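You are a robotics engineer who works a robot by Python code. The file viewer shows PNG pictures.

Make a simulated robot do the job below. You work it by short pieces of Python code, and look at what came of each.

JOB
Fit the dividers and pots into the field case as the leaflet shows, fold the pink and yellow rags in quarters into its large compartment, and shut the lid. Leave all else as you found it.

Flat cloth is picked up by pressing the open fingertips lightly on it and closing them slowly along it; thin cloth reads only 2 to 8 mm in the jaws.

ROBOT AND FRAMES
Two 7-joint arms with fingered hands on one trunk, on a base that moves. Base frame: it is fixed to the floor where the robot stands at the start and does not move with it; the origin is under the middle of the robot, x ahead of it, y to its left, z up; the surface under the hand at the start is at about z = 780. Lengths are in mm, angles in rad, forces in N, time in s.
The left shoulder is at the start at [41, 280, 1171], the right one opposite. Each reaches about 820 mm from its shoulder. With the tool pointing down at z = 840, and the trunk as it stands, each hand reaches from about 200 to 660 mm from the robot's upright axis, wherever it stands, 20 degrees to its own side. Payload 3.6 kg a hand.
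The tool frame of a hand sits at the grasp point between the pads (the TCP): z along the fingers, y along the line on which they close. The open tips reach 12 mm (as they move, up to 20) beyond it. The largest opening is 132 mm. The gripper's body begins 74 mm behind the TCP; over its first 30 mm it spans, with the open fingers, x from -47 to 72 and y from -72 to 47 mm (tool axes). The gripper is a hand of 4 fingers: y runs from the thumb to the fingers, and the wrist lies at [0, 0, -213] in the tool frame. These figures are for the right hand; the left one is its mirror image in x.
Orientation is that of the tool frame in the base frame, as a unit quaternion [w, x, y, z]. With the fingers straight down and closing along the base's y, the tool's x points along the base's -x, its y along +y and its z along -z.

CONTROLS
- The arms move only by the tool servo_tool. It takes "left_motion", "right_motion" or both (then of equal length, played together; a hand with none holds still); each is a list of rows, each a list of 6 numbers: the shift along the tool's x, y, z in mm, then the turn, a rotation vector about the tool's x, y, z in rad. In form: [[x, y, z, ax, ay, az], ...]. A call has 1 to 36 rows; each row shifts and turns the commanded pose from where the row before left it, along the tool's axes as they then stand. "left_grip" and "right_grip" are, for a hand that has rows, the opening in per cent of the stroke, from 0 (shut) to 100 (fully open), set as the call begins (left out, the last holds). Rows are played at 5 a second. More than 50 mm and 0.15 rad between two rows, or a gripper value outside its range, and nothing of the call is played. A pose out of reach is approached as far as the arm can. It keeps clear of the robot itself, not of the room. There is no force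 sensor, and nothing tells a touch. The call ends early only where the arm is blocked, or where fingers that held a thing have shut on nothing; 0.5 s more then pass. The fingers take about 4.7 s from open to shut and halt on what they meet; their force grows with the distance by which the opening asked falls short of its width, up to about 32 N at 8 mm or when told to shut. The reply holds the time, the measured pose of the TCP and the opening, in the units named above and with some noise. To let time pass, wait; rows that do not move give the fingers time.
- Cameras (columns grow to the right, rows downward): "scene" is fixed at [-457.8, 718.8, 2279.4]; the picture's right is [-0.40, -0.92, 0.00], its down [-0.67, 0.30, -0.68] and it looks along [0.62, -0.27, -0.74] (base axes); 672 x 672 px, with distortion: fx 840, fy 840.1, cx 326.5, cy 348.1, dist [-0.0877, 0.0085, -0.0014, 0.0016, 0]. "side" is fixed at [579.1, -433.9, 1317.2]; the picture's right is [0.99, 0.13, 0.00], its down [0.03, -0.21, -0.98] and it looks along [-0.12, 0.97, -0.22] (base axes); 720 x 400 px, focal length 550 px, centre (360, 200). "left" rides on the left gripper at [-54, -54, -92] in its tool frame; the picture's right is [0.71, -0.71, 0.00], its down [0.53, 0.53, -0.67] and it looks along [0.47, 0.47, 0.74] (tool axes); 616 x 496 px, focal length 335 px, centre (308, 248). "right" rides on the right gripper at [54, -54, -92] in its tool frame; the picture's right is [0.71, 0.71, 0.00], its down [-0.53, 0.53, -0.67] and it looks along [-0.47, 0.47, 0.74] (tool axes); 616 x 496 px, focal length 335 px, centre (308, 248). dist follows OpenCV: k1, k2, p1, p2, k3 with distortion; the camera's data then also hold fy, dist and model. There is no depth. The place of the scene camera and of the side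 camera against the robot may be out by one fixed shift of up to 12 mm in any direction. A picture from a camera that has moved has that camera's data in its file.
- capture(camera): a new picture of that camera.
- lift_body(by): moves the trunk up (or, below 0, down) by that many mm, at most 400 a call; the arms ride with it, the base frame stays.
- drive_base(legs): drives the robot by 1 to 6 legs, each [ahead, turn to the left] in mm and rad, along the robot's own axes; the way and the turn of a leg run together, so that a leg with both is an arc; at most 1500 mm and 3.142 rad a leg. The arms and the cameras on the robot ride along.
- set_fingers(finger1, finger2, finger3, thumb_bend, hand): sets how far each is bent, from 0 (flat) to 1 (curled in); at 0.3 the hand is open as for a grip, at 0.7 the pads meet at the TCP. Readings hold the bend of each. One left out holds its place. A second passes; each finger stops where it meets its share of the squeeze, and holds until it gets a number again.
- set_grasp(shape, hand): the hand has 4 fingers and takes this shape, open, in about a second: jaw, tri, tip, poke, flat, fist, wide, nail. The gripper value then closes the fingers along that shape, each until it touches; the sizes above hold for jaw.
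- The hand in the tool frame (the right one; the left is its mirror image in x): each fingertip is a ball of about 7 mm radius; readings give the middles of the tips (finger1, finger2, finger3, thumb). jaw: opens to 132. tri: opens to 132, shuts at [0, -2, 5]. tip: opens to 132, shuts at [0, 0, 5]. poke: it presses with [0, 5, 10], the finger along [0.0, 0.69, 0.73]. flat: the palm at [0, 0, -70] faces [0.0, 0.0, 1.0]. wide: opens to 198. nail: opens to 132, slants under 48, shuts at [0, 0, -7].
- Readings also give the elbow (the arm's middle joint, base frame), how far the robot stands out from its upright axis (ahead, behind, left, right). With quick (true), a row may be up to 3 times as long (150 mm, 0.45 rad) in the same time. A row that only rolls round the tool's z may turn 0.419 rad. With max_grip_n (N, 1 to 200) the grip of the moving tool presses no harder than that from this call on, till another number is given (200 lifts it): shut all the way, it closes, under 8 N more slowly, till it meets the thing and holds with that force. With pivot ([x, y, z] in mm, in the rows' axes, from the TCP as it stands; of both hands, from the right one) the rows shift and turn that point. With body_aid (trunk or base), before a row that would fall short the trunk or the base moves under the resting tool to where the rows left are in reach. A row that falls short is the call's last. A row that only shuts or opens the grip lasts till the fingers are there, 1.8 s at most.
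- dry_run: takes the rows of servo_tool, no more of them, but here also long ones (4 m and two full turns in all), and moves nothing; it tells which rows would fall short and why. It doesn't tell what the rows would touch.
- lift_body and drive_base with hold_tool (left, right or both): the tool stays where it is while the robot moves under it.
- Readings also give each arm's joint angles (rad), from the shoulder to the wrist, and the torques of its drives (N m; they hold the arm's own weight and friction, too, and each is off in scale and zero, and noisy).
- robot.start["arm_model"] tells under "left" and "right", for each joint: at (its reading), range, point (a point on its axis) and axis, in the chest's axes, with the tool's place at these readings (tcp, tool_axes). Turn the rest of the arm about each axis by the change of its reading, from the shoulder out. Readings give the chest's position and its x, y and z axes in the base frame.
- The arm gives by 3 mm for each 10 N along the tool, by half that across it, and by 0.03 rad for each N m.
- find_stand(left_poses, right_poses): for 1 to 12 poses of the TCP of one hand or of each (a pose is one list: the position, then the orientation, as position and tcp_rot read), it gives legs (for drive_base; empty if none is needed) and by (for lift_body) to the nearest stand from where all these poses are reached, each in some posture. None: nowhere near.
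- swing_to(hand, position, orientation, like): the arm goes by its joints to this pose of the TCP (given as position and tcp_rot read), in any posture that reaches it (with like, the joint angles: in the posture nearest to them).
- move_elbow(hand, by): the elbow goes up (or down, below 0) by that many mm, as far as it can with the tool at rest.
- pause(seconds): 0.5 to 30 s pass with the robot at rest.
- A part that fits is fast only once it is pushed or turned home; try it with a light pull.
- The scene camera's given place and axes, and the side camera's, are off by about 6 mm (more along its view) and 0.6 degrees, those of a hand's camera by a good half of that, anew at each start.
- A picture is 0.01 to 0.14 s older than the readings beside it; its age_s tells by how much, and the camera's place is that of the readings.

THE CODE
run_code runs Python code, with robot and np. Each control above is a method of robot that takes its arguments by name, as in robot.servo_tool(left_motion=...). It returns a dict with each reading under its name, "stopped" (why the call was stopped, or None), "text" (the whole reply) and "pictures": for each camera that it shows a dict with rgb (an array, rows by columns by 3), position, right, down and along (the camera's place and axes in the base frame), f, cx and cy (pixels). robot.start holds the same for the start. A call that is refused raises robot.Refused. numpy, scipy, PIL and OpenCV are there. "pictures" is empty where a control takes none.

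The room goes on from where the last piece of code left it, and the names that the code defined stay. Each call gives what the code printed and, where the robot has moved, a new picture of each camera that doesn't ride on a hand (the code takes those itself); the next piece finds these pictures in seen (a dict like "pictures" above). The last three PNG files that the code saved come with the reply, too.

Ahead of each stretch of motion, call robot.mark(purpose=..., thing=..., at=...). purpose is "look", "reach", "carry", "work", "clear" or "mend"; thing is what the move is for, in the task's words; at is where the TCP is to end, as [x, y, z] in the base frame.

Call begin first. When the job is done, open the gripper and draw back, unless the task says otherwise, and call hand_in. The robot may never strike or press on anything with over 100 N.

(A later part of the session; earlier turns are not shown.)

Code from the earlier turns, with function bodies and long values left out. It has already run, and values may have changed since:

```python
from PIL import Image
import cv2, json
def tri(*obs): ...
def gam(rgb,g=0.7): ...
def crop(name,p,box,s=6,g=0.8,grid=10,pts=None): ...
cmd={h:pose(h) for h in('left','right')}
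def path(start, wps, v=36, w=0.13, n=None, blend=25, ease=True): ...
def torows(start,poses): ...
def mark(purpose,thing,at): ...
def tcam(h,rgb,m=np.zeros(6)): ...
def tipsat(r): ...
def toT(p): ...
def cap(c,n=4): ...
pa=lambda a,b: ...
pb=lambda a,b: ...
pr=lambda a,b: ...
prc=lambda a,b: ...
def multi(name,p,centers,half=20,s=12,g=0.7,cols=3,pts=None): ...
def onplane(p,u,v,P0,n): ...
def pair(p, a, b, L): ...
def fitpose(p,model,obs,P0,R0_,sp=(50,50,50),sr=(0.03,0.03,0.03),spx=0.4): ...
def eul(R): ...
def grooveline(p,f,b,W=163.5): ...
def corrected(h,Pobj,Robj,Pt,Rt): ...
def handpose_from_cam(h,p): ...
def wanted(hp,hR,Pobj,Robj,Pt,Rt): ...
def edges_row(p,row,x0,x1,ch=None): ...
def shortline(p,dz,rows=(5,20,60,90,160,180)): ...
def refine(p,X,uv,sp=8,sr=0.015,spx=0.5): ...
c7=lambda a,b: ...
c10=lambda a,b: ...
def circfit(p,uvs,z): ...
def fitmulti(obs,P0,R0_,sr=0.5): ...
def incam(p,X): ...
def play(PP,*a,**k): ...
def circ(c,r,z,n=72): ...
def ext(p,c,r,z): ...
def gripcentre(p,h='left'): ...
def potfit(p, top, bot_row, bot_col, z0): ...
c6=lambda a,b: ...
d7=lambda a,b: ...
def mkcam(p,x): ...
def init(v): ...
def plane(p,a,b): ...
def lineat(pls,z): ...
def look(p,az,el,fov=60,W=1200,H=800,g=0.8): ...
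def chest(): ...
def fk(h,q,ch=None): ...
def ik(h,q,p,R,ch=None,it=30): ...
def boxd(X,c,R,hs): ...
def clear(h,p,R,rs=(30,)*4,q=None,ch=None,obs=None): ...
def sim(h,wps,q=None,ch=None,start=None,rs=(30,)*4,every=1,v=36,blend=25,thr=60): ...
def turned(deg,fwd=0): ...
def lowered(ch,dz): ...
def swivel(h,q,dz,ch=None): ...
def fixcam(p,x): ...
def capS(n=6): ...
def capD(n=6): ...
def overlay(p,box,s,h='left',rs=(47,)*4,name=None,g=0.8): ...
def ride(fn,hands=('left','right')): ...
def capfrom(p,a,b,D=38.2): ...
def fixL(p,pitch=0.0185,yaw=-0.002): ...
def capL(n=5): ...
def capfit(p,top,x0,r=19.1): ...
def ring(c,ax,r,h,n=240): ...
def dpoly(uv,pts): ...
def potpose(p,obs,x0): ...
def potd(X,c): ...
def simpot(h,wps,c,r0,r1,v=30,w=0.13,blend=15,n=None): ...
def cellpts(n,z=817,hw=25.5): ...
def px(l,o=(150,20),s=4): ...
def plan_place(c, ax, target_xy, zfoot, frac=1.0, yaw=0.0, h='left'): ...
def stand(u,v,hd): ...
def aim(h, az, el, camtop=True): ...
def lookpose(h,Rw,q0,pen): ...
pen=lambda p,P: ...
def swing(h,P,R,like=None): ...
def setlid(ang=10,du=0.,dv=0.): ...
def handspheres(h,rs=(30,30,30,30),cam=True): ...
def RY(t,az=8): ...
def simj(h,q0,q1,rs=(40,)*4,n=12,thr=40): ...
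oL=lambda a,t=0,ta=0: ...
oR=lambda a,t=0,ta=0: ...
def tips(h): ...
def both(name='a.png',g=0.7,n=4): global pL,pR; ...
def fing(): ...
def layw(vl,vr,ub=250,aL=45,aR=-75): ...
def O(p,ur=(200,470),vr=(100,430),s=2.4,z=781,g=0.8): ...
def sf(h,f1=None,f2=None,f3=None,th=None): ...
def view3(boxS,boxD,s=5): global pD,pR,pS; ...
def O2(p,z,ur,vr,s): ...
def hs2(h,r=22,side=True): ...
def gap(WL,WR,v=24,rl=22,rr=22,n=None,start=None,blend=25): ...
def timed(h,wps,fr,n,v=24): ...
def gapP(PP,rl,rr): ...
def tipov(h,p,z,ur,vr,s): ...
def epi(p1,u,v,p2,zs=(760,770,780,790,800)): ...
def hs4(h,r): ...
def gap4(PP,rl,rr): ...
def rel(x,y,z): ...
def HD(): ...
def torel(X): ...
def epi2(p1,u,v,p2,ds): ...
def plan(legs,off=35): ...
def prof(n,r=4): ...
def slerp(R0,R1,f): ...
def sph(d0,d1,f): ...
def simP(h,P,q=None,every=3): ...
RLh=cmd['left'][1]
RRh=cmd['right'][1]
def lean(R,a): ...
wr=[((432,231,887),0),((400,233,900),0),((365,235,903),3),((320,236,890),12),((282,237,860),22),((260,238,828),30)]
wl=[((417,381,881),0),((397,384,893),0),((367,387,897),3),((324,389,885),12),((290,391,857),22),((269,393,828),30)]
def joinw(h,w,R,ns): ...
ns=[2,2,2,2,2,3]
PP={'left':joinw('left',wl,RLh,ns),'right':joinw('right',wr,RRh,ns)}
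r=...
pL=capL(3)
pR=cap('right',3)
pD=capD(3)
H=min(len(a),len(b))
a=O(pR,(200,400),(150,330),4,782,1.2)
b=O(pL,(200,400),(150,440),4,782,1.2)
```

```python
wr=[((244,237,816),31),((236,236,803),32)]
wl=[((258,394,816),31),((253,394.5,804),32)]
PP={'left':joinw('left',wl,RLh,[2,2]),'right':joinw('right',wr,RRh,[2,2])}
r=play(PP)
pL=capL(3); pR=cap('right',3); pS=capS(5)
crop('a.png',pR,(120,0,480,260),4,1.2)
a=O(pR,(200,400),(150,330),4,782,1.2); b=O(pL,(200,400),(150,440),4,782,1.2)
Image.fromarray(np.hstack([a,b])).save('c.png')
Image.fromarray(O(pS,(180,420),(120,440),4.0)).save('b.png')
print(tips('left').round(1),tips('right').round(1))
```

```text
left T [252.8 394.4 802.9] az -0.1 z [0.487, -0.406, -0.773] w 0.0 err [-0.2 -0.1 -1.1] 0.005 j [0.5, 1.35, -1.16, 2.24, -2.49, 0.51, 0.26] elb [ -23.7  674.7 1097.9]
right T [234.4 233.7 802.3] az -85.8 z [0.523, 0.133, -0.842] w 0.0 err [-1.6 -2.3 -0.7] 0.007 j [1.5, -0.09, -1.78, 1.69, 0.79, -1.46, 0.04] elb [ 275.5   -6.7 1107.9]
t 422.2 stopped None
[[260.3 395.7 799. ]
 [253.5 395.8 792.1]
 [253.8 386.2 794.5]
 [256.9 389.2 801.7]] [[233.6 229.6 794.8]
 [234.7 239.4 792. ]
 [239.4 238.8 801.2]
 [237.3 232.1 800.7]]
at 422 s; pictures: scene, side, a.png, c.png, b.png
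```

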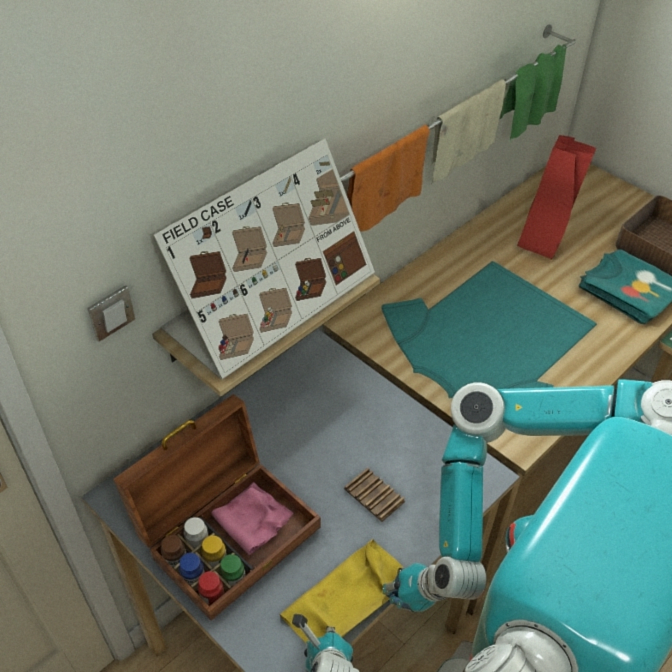

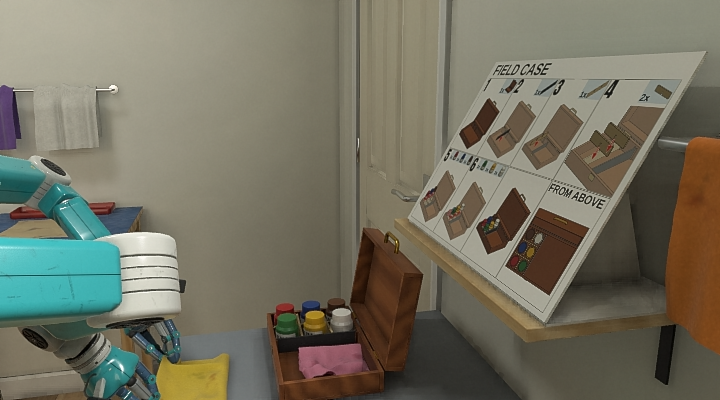

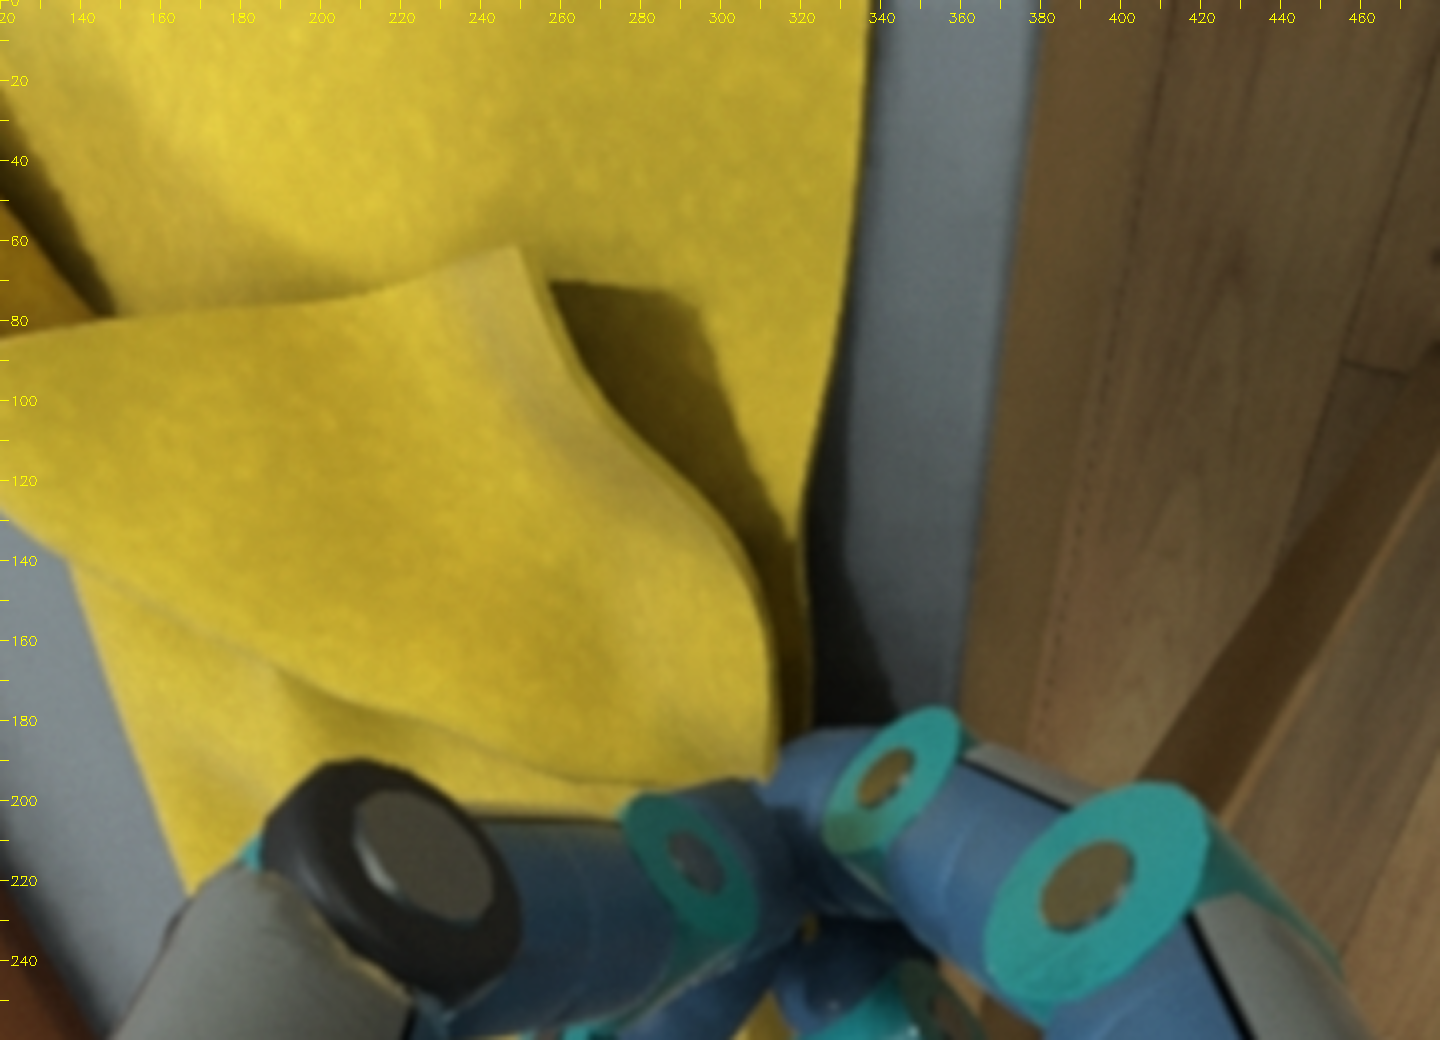

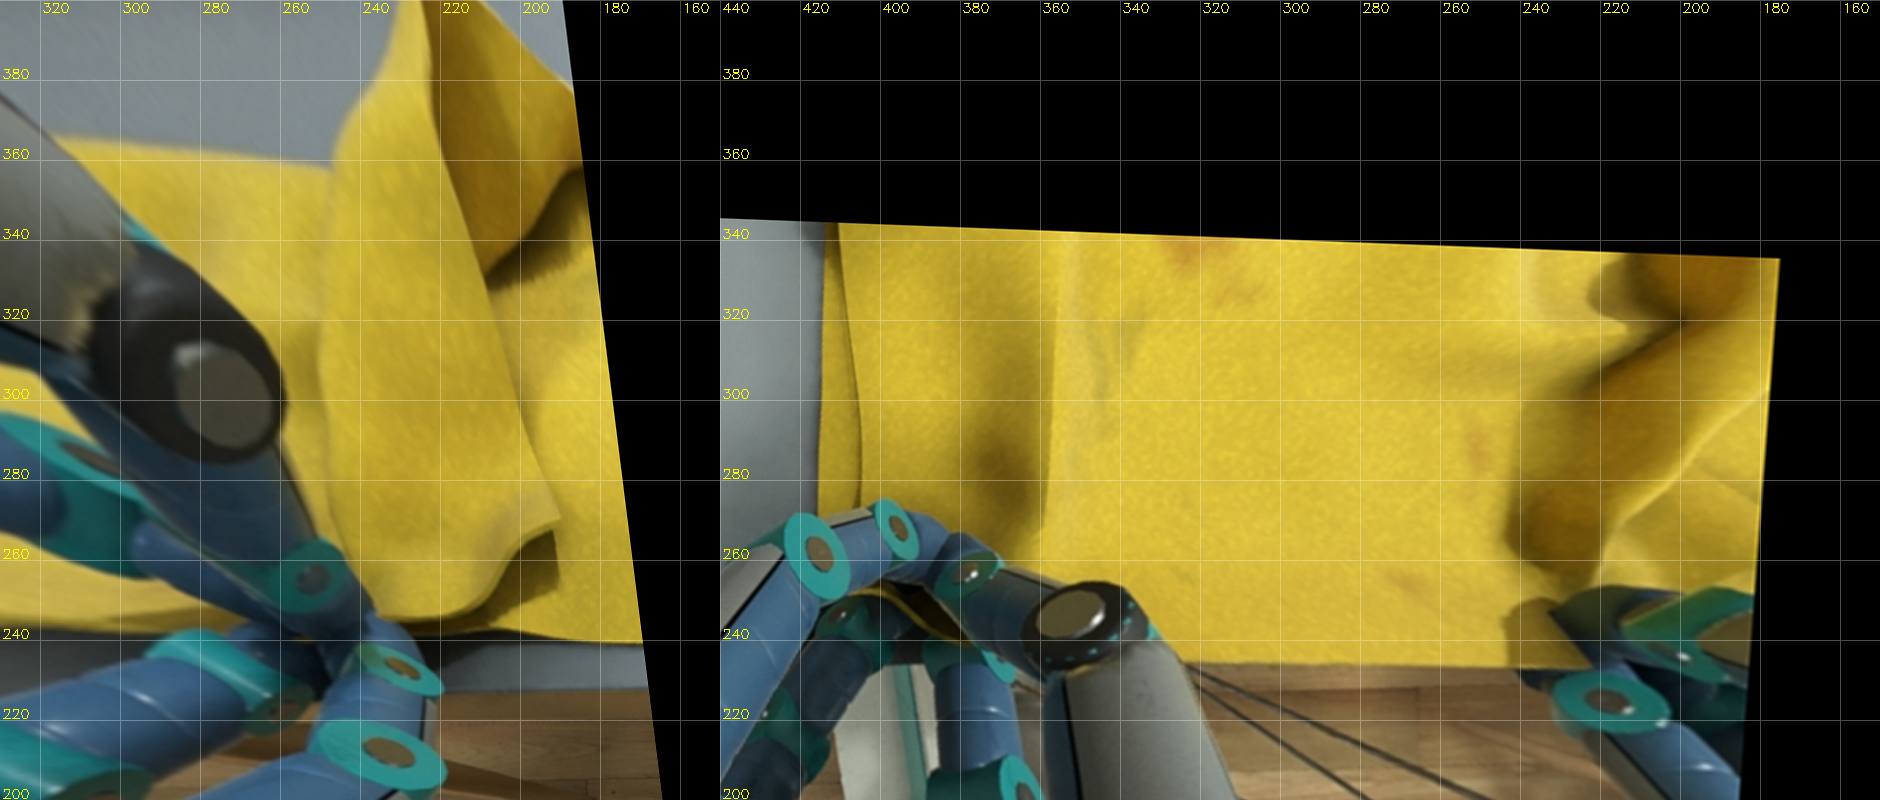

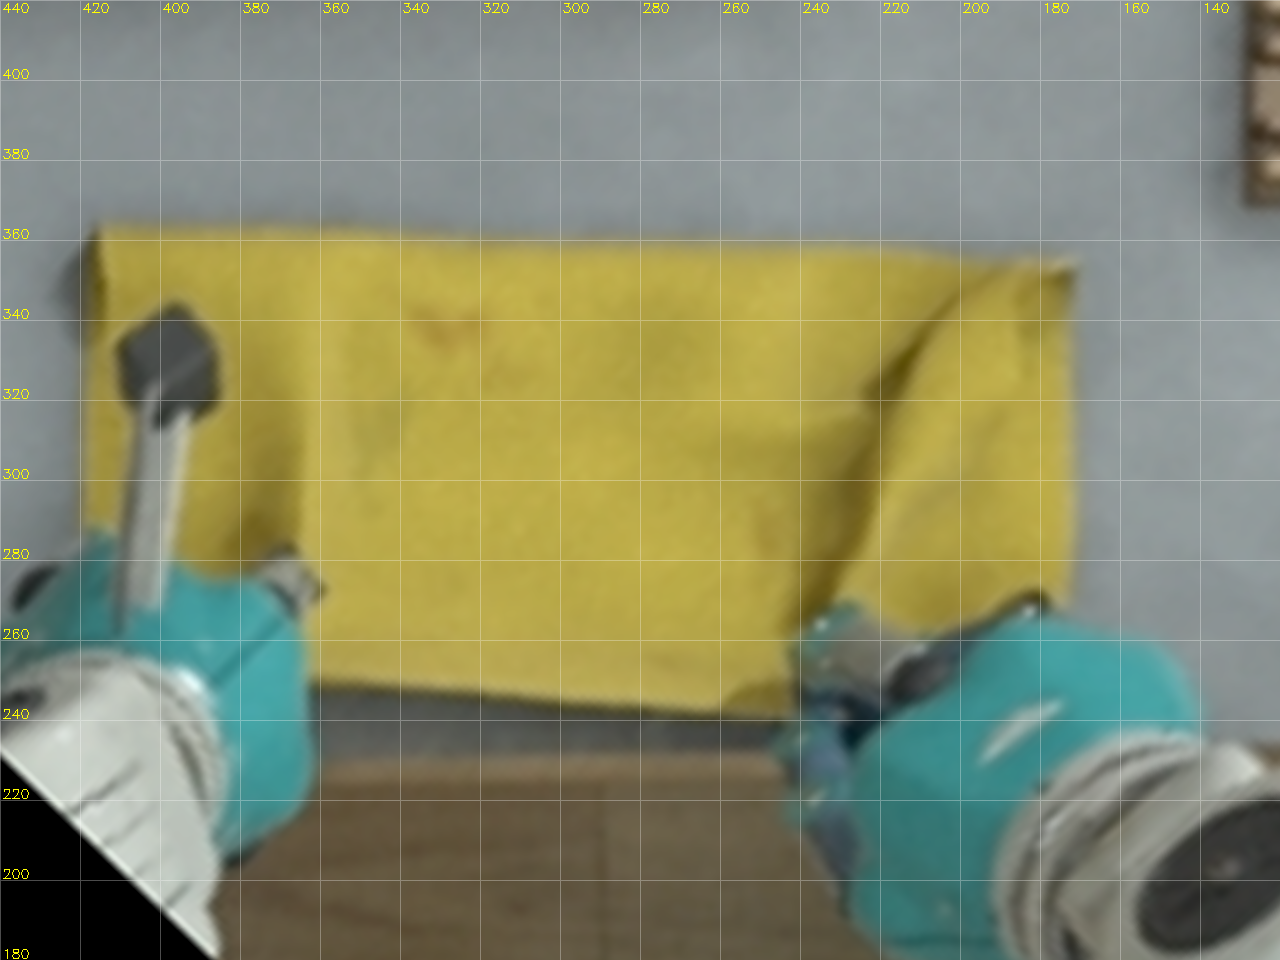

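```python
PP={}
for h,dz in (('left',5),('right',3)):
    p,R=cmd[h]; z=R[:,2]
    PP[h]=[(p+[0,0,dz*0.4],R),(p+[0,0,dz*0.8],R),(p+[0,0,dz],R),(p+[0,0,dz]-6*z,R),(p+[0,0,dz]-16*z,R),(p+[0,0,dz+2]-24*z,R)]
mark('clear','yellow rag',PP['left'][-1][0])
r=play(PP,lg=15,rg=15)
pL=capL(3); pR=cap('right',3); pS=capS(5)
a=O(pR,(200,400),(150,330),4,782,1.2); b=O(pL,(200,400),(150,440),4,782,1.2)
Image.fromarray(np.hstack([a,b])).save('c.png')
Image.fromarray(O(pS,(180,420),(120,440),4.0)).save('b.png')
Image.fromarray(np.hstack([cv2.resize(gam(p['rgb'],1.0),None,fx=1.5,fy=1.5,interpolation=cv2.INTER_CUBIC) for p in (pL,pR)])).save('a.png')
print(tips('left').round(1),tips('right').round(1))
```

```text
left T [241.2 403.7 828.2] az -0.0 z [0.489, -0.407, -0.772] w 19.2 err [-0.1 -0.5 -1.4] 0.006 j [0.5, 1.45, -1.13, 2.31, -2.45, 0.5, 0.26] elb [ -36.1  681.4 1126.1]
right T [222.4 230.2 828.1] az -85.9 z [0.525, 0.131, -0.841] w 20.3 err [-1.  -2.5 -0.1] 0.008 j [1.53, -0.08, -1.73, 1.76, 0.83, -1.52, 0.06] elb [ 277.8   -5.  1120. ]
t 423.7 stopped None
[[256.9 411.8 826.5]
 [236.5 413.1 813.9]
 [230.6 390.9 821.9]
 [251.9 390.1 834.1]] [[216.8 218.4 815.6]
 [214.  242.6 818. ]
 [234.4 242.8 830.9]
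 [235.9 219.3 828.8]]
at 424 s; pictures: scene, side, c.png, b.png, a.png
```

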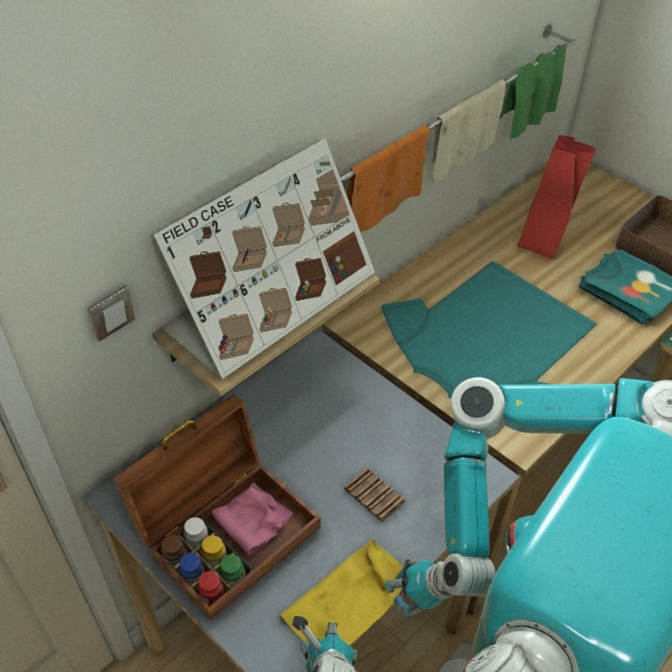

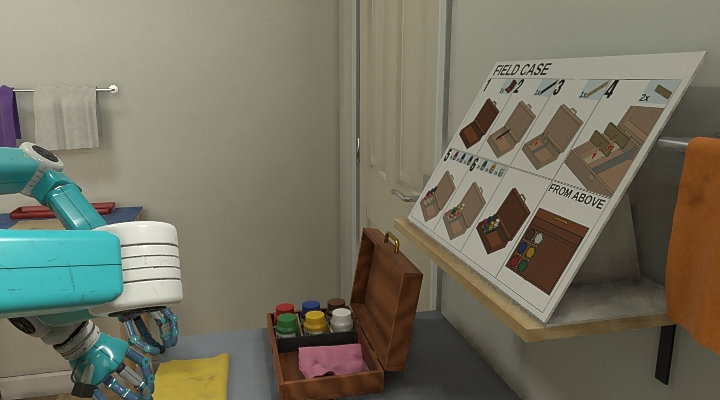

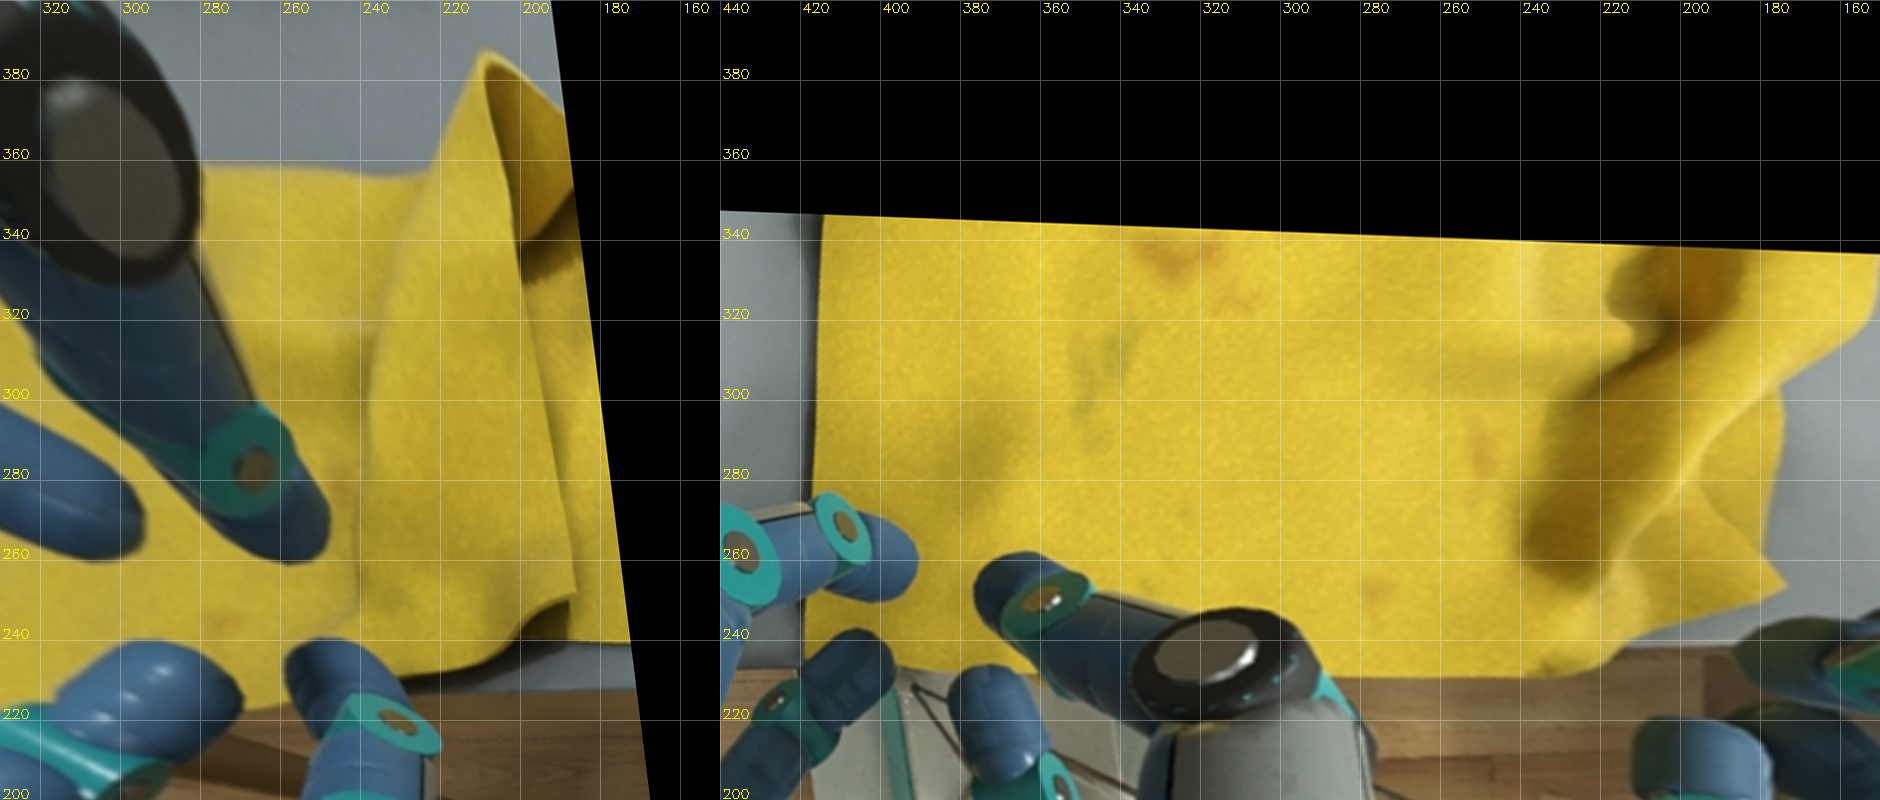

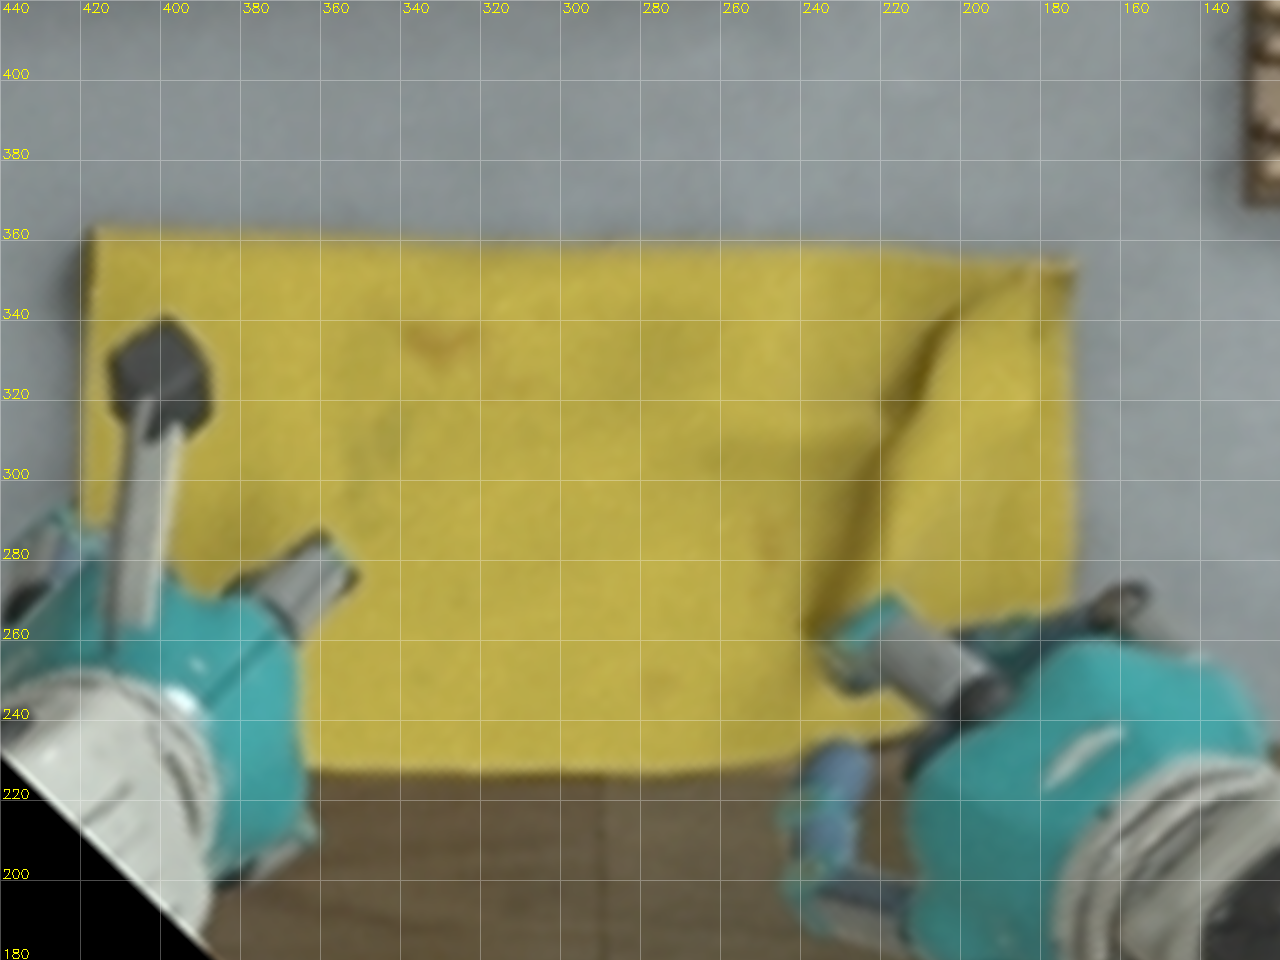

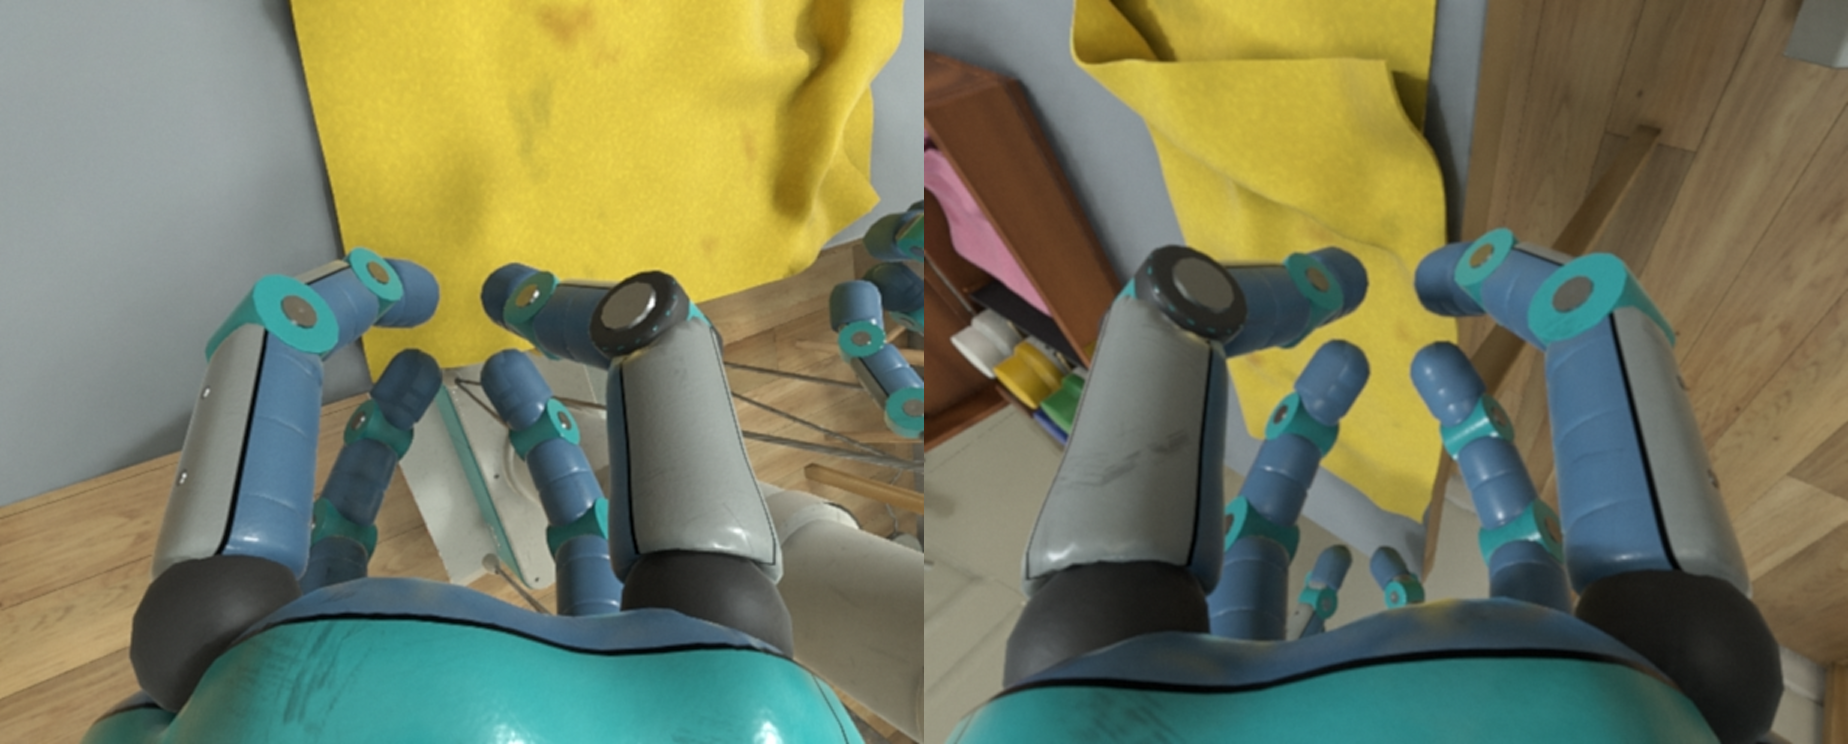

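```python
RLp=oL(-45); print(RLp.round(2))
RRs=cmd['right'][1]
wl=[((262,400,838),slerp(cmd['left'][1],RLp,0.45)),((298,396,822),RLp)]
wr=[((268,225,832),RRs),((295,219,818),RRs)]
n=9
PP={'left':path(cmd['left'],wl,n=n,blend=15),'right':path(cmd['right'],wr,n=n,blend=15)}
gap4(PP,23,17); ql=simP('left',PP['left'],every=2)
print(np.abs(np.array(torows(cmd['left'],PP['left']))[:,3:]).max(0), np.linalg.norm(np.array(torows(cmd['left'],PP['left']))[:,3:],axis=1).max())
r=robot.dry_run(**{h+'_motion':torows(cmd[h],PP[h]) for h in PP}); print(r['text'])
```

```text
[[-1.  0.  0.]
 [ 0.  1.  0.]
 [ 0.  0. -1.]]
[108, 104, 99, 95, 92, 89, 87, 85, 85]
l 0 [244. 404. 831.] elb [ -24.  681. 1132.] [0.59, 1.45, -1.19, 2.3, -2.35, 0.53, 0.17] e0.000 {'table': (36, 'hand53')}
l 2 [256. 401. 835.] elb [  17.  673. 1143.] [0.83, 1.39, -1.3, 2.26, -2.08, 0.72, -0.09] e0.000 {'table': (41, 'hand9')}
l 4 [269. 399. 835.] elb [  59.  659. 1142.] [0.98, 1.29, -1.36, 2.17, -1.93, 0.93, -0.28] e0.000 {'table': (42, 'hand9')}
l 6 [286. 397. 827.] elb [ 103.  635. 1138.] [1.09, 1.15, -1.41, 2.04, -1.85, 1.12, -0.44] e0.000 {'table': (36, 'hand9')}
l 8 [298. 396. 822.] elb [ 134.  612. 1135.] [1.16, 1.04, -1.46, 1.94, -1.82, 1.24, -0.55] e0.000 {'table': (31, 'hand0')}
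[0.1 0.  0.1] 0.11846827978664828
every row is in reach
left fingertips at the last pose, as now bent (base frame): [[161.0, 480.0, 816.0], [139.0, 490.0, 816.0], [129.0, 468.0, 816.0], [150.0, 458.0, 815.0]]
right fingertips at the last pose, as now bent (base frame): [[200.0, 292.0, 805.0], [190.0, 313.0, 808.0], [209.0, 320.0, 821.0], [219.0, 298.0, 818.0]]
at 424 s; pictures: scene, side
```

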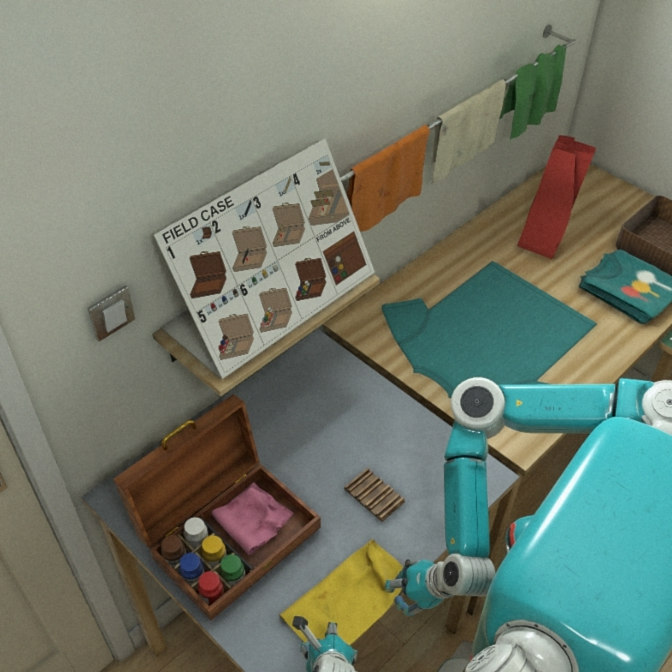

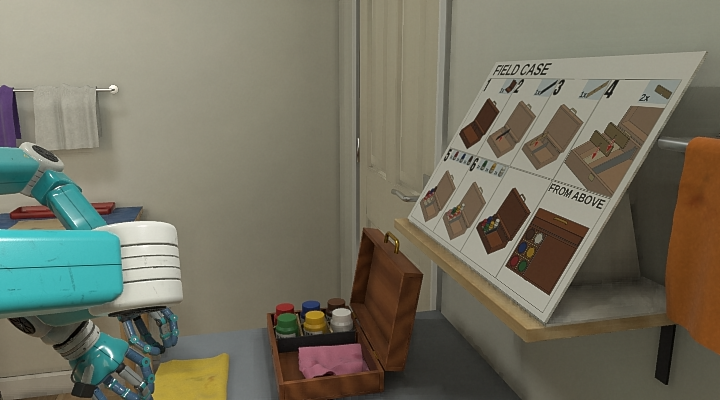

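```python
wr=[((268,225,835),RRs),((297,220,826),RRs)]
PP={'left':path(cmd['left'],wl,n=n,blend=15),'right':path(cmd['right'],wr,n=n,blend=15)}
mark('reach','yellow rag, left end of the folded strip',(298,396,794))
r=play(PP,lg=25)
sf('left',0.24,0.595,0.24,0.595)
pL=capL(3); pR=cap('right',3); pS=capS(5)
a=tipov('left',pL,782,(200,400),(330,470),4); b=tipov('right',pR,785,(200,400),(150,300),4)
Image.fromarray(np.hstack([a,b])).save('c.png')
Image.fromarray(np.hstack([cv2.resize(gam(p['rgb'],1.0),None,fx=1.5,fy=1.5,interpolation=cv2.INTER_CUBIC) for p in (pL,pR)])).save('a.png')
print(tips('left').round(1),tips('right').round(1))
```

```text
left T [297.7 396.1 821.9] az -45.1 z [0.008, -0.003, -1.0] w 33.1 err [-0.3  0.1 -0.1] 0.008 j [1.16, 1.04, -1.44, 1.95, -1.82, 1.24, -0.54] elb [ 131.9  614.  1133.9]
right T [296.5 217.4 825.3] az -85.7 z [0.525, 0.132, -0.841] w 20.3 err [-0.5 -2.6 -0.7] 0.009 j [1.53, 0.07, -1.75, 1.71, 0.81, -1.38, -0.08] elb [ 302.1  -44.  1130. ]
t 426.0 stopped None
left [0.31, 0.59, 0.31, 0.59] [[-72.1, 0.0, 3.6], [0.1, 25.4, 4.4], [72.2, 0.0, 5.2], [-0.4, -25.5, 5.3]] 61.0 fingers None t 427.3
[[369.9 396.1 818.7]
 [297.7 421.5 817.3]
 [225.6 396.2 815.9]
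 [298.2 370.6 816.4]] [[290.9 205.7 813.1]
 [288.1 229.9 815.5]
 [308.4 230.1 828.4]
 [309.9 206.6 826.3]]
at 427 s; pictures: scene, side, c.png, a.png
```

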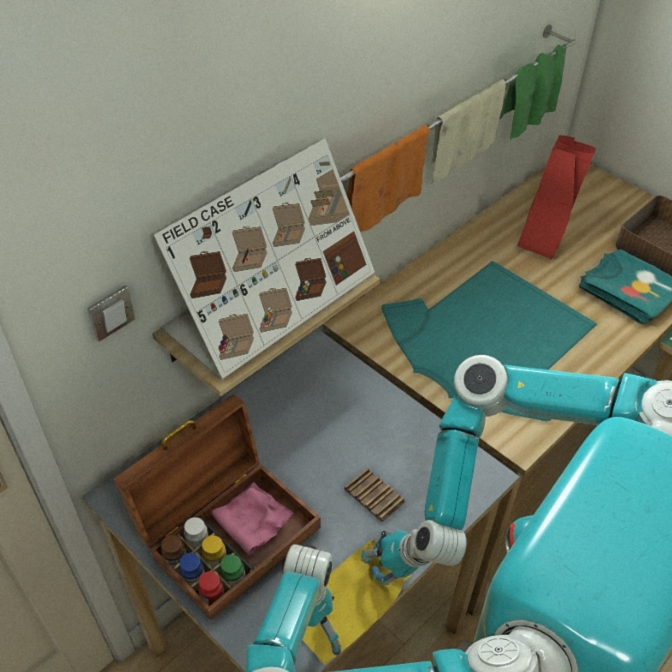

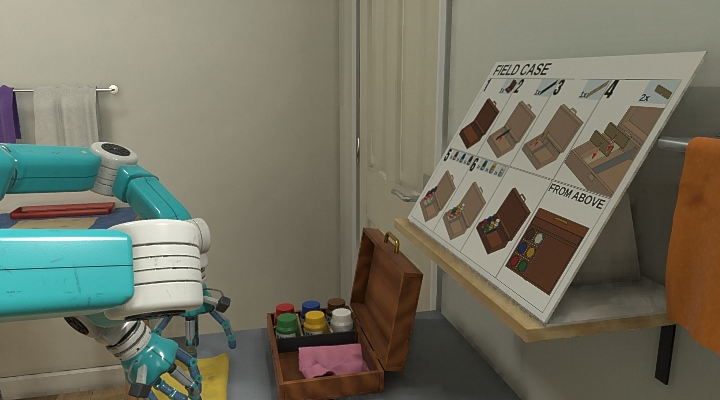

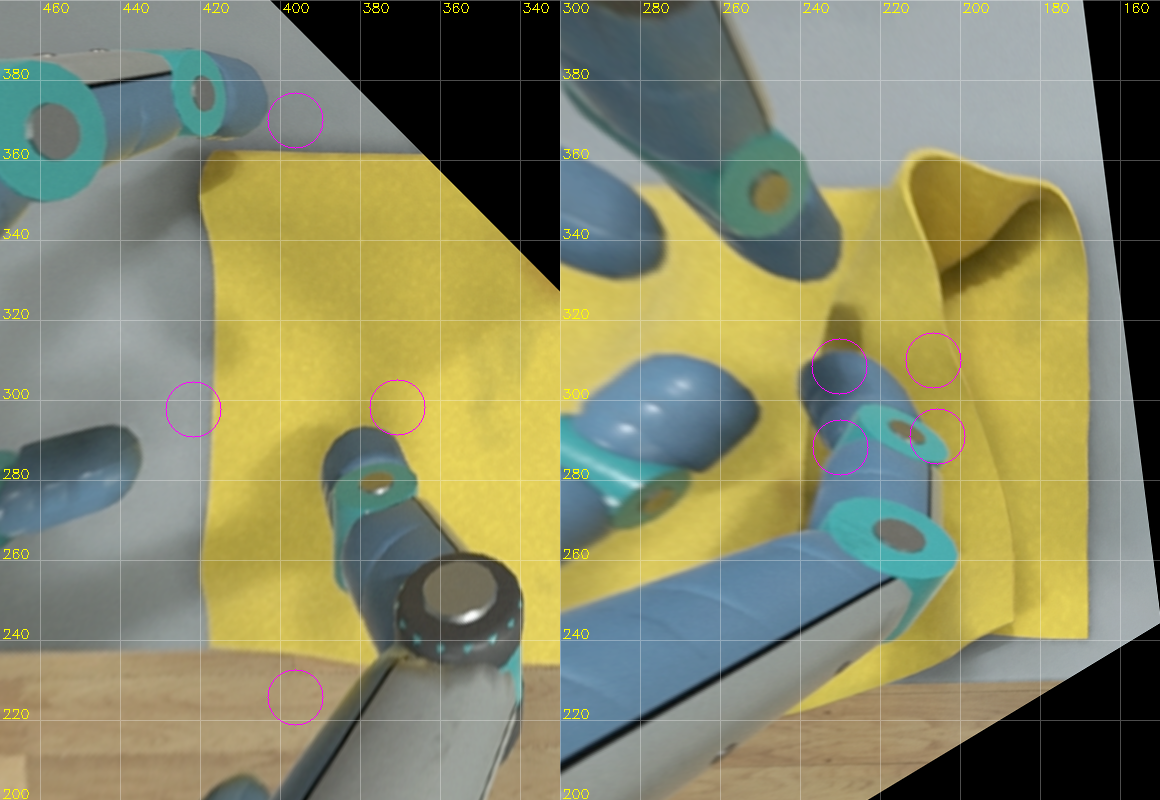

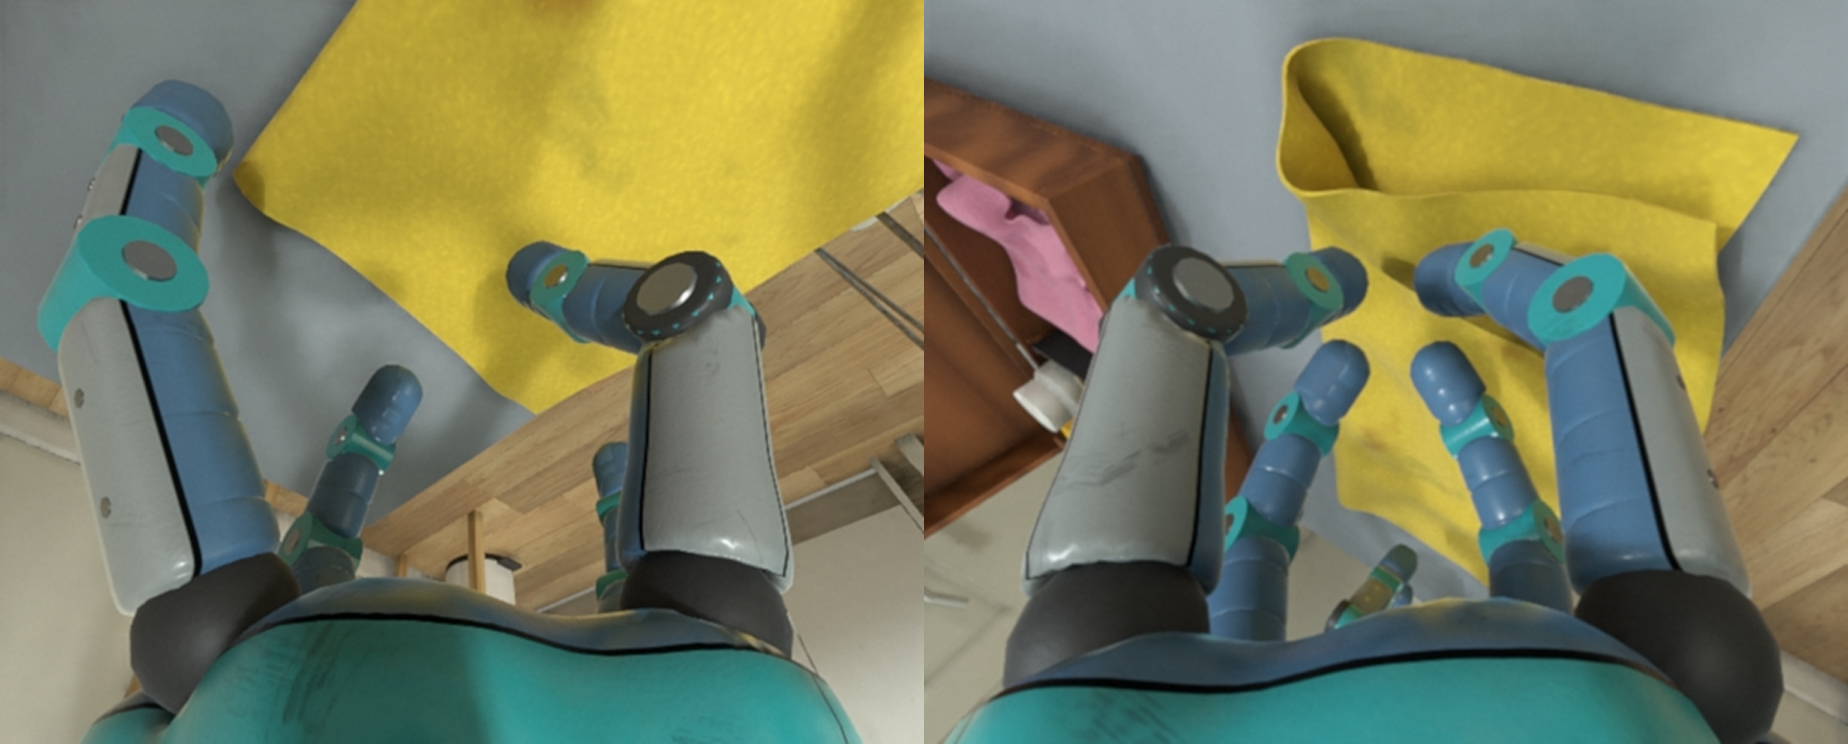

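```python
PLs=[(np.array(p,float),RLp) for p in [(298,394.5,813),(298,393.3,802),(298,393,796),(298,393,793.5)]+[(298,393,793.5)]*5]
PRs=[(np.array(p,float),RRs) for p in [(299,224,820),(301,227,812),(302,228,806),(302,227.5,803),(301,224,803),(299,218,803),(297,212,803),(295,207,803),(294,205,803)]]
mark('work','yellow rag, smooth the folded strip',(294,205,803))
r=play({'left':PLs,'right':PRs})
pL=capL(3); pR=cap('right',3); pS=capS(5)
a=tipov('left',pL,782,(200,400),(330,470),4); b=tipov('right',pR,785,(200,400),(150,300),4)
Image.fromarray(np.hstack([a,b])).save('c.png')
Image.fromarray(np.hstack([cv2.resize(gam(p['rgb'],1.0),None,fx=1.5,fy=1.5,interpolation=cv2.INTER_CUBIC) for p in (pL,pR)])).save('a.png')
print(tips('left').round(1),tips('right').round(1)); fing()
```

```text
left T [298.3 393.  794.6] az -45.1 z [0.008, -0.001, -1.0] w 67.3 err [ 0.3 -0.   1.1] 0.008 j [1.12, 1.0, -1.47, 1.9, -1.87, 1.21, -0.54] elb [ 134.8  607.5 1118.2]
right T [293.1 202.6 802.1] az -85.8 z [0.527, 0.132, -0.84] w 20.1 err [-0.9 -2.4 -0.9] 0.008 j [1.48, 0.08, -1.8, 1.73, 0.75, -1.37, -0.04] elb [ 302.6  -51.4 1115.9]
t 429.4 stopped None
[[375.4 392.9 793.3]
 [298.3 418.4 790.2]
 [220.3 392.7 791.2]
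 [297.7 369.3 789. ]] [[286.5 191.4 790.8]
 [284.7 214.9 792. ]
 [305.  215.2 804.9]
 [306.5 191.6 802.8]]
left [[-77.1, 0.0, 1.9], [0.1, 25.4, 4.4], [78.0, -0.4, 2.8], [0.6, -23.7, 5.6]] [10.3, 4.7, 3.5, 0.9, -0.1, -0.2, 0.1]
right [[16.6, -0.2, 4.6], [0.5, 17.1, 5.7], [-16.7, 0.2, 5.6], [0.0, -16.6, 5.0]] [8.2, 1.8, 3.9, 1.2, -0.0, -0.3, 0.1]
at 429 s; pictures: scene, side, c.png, a.png
```

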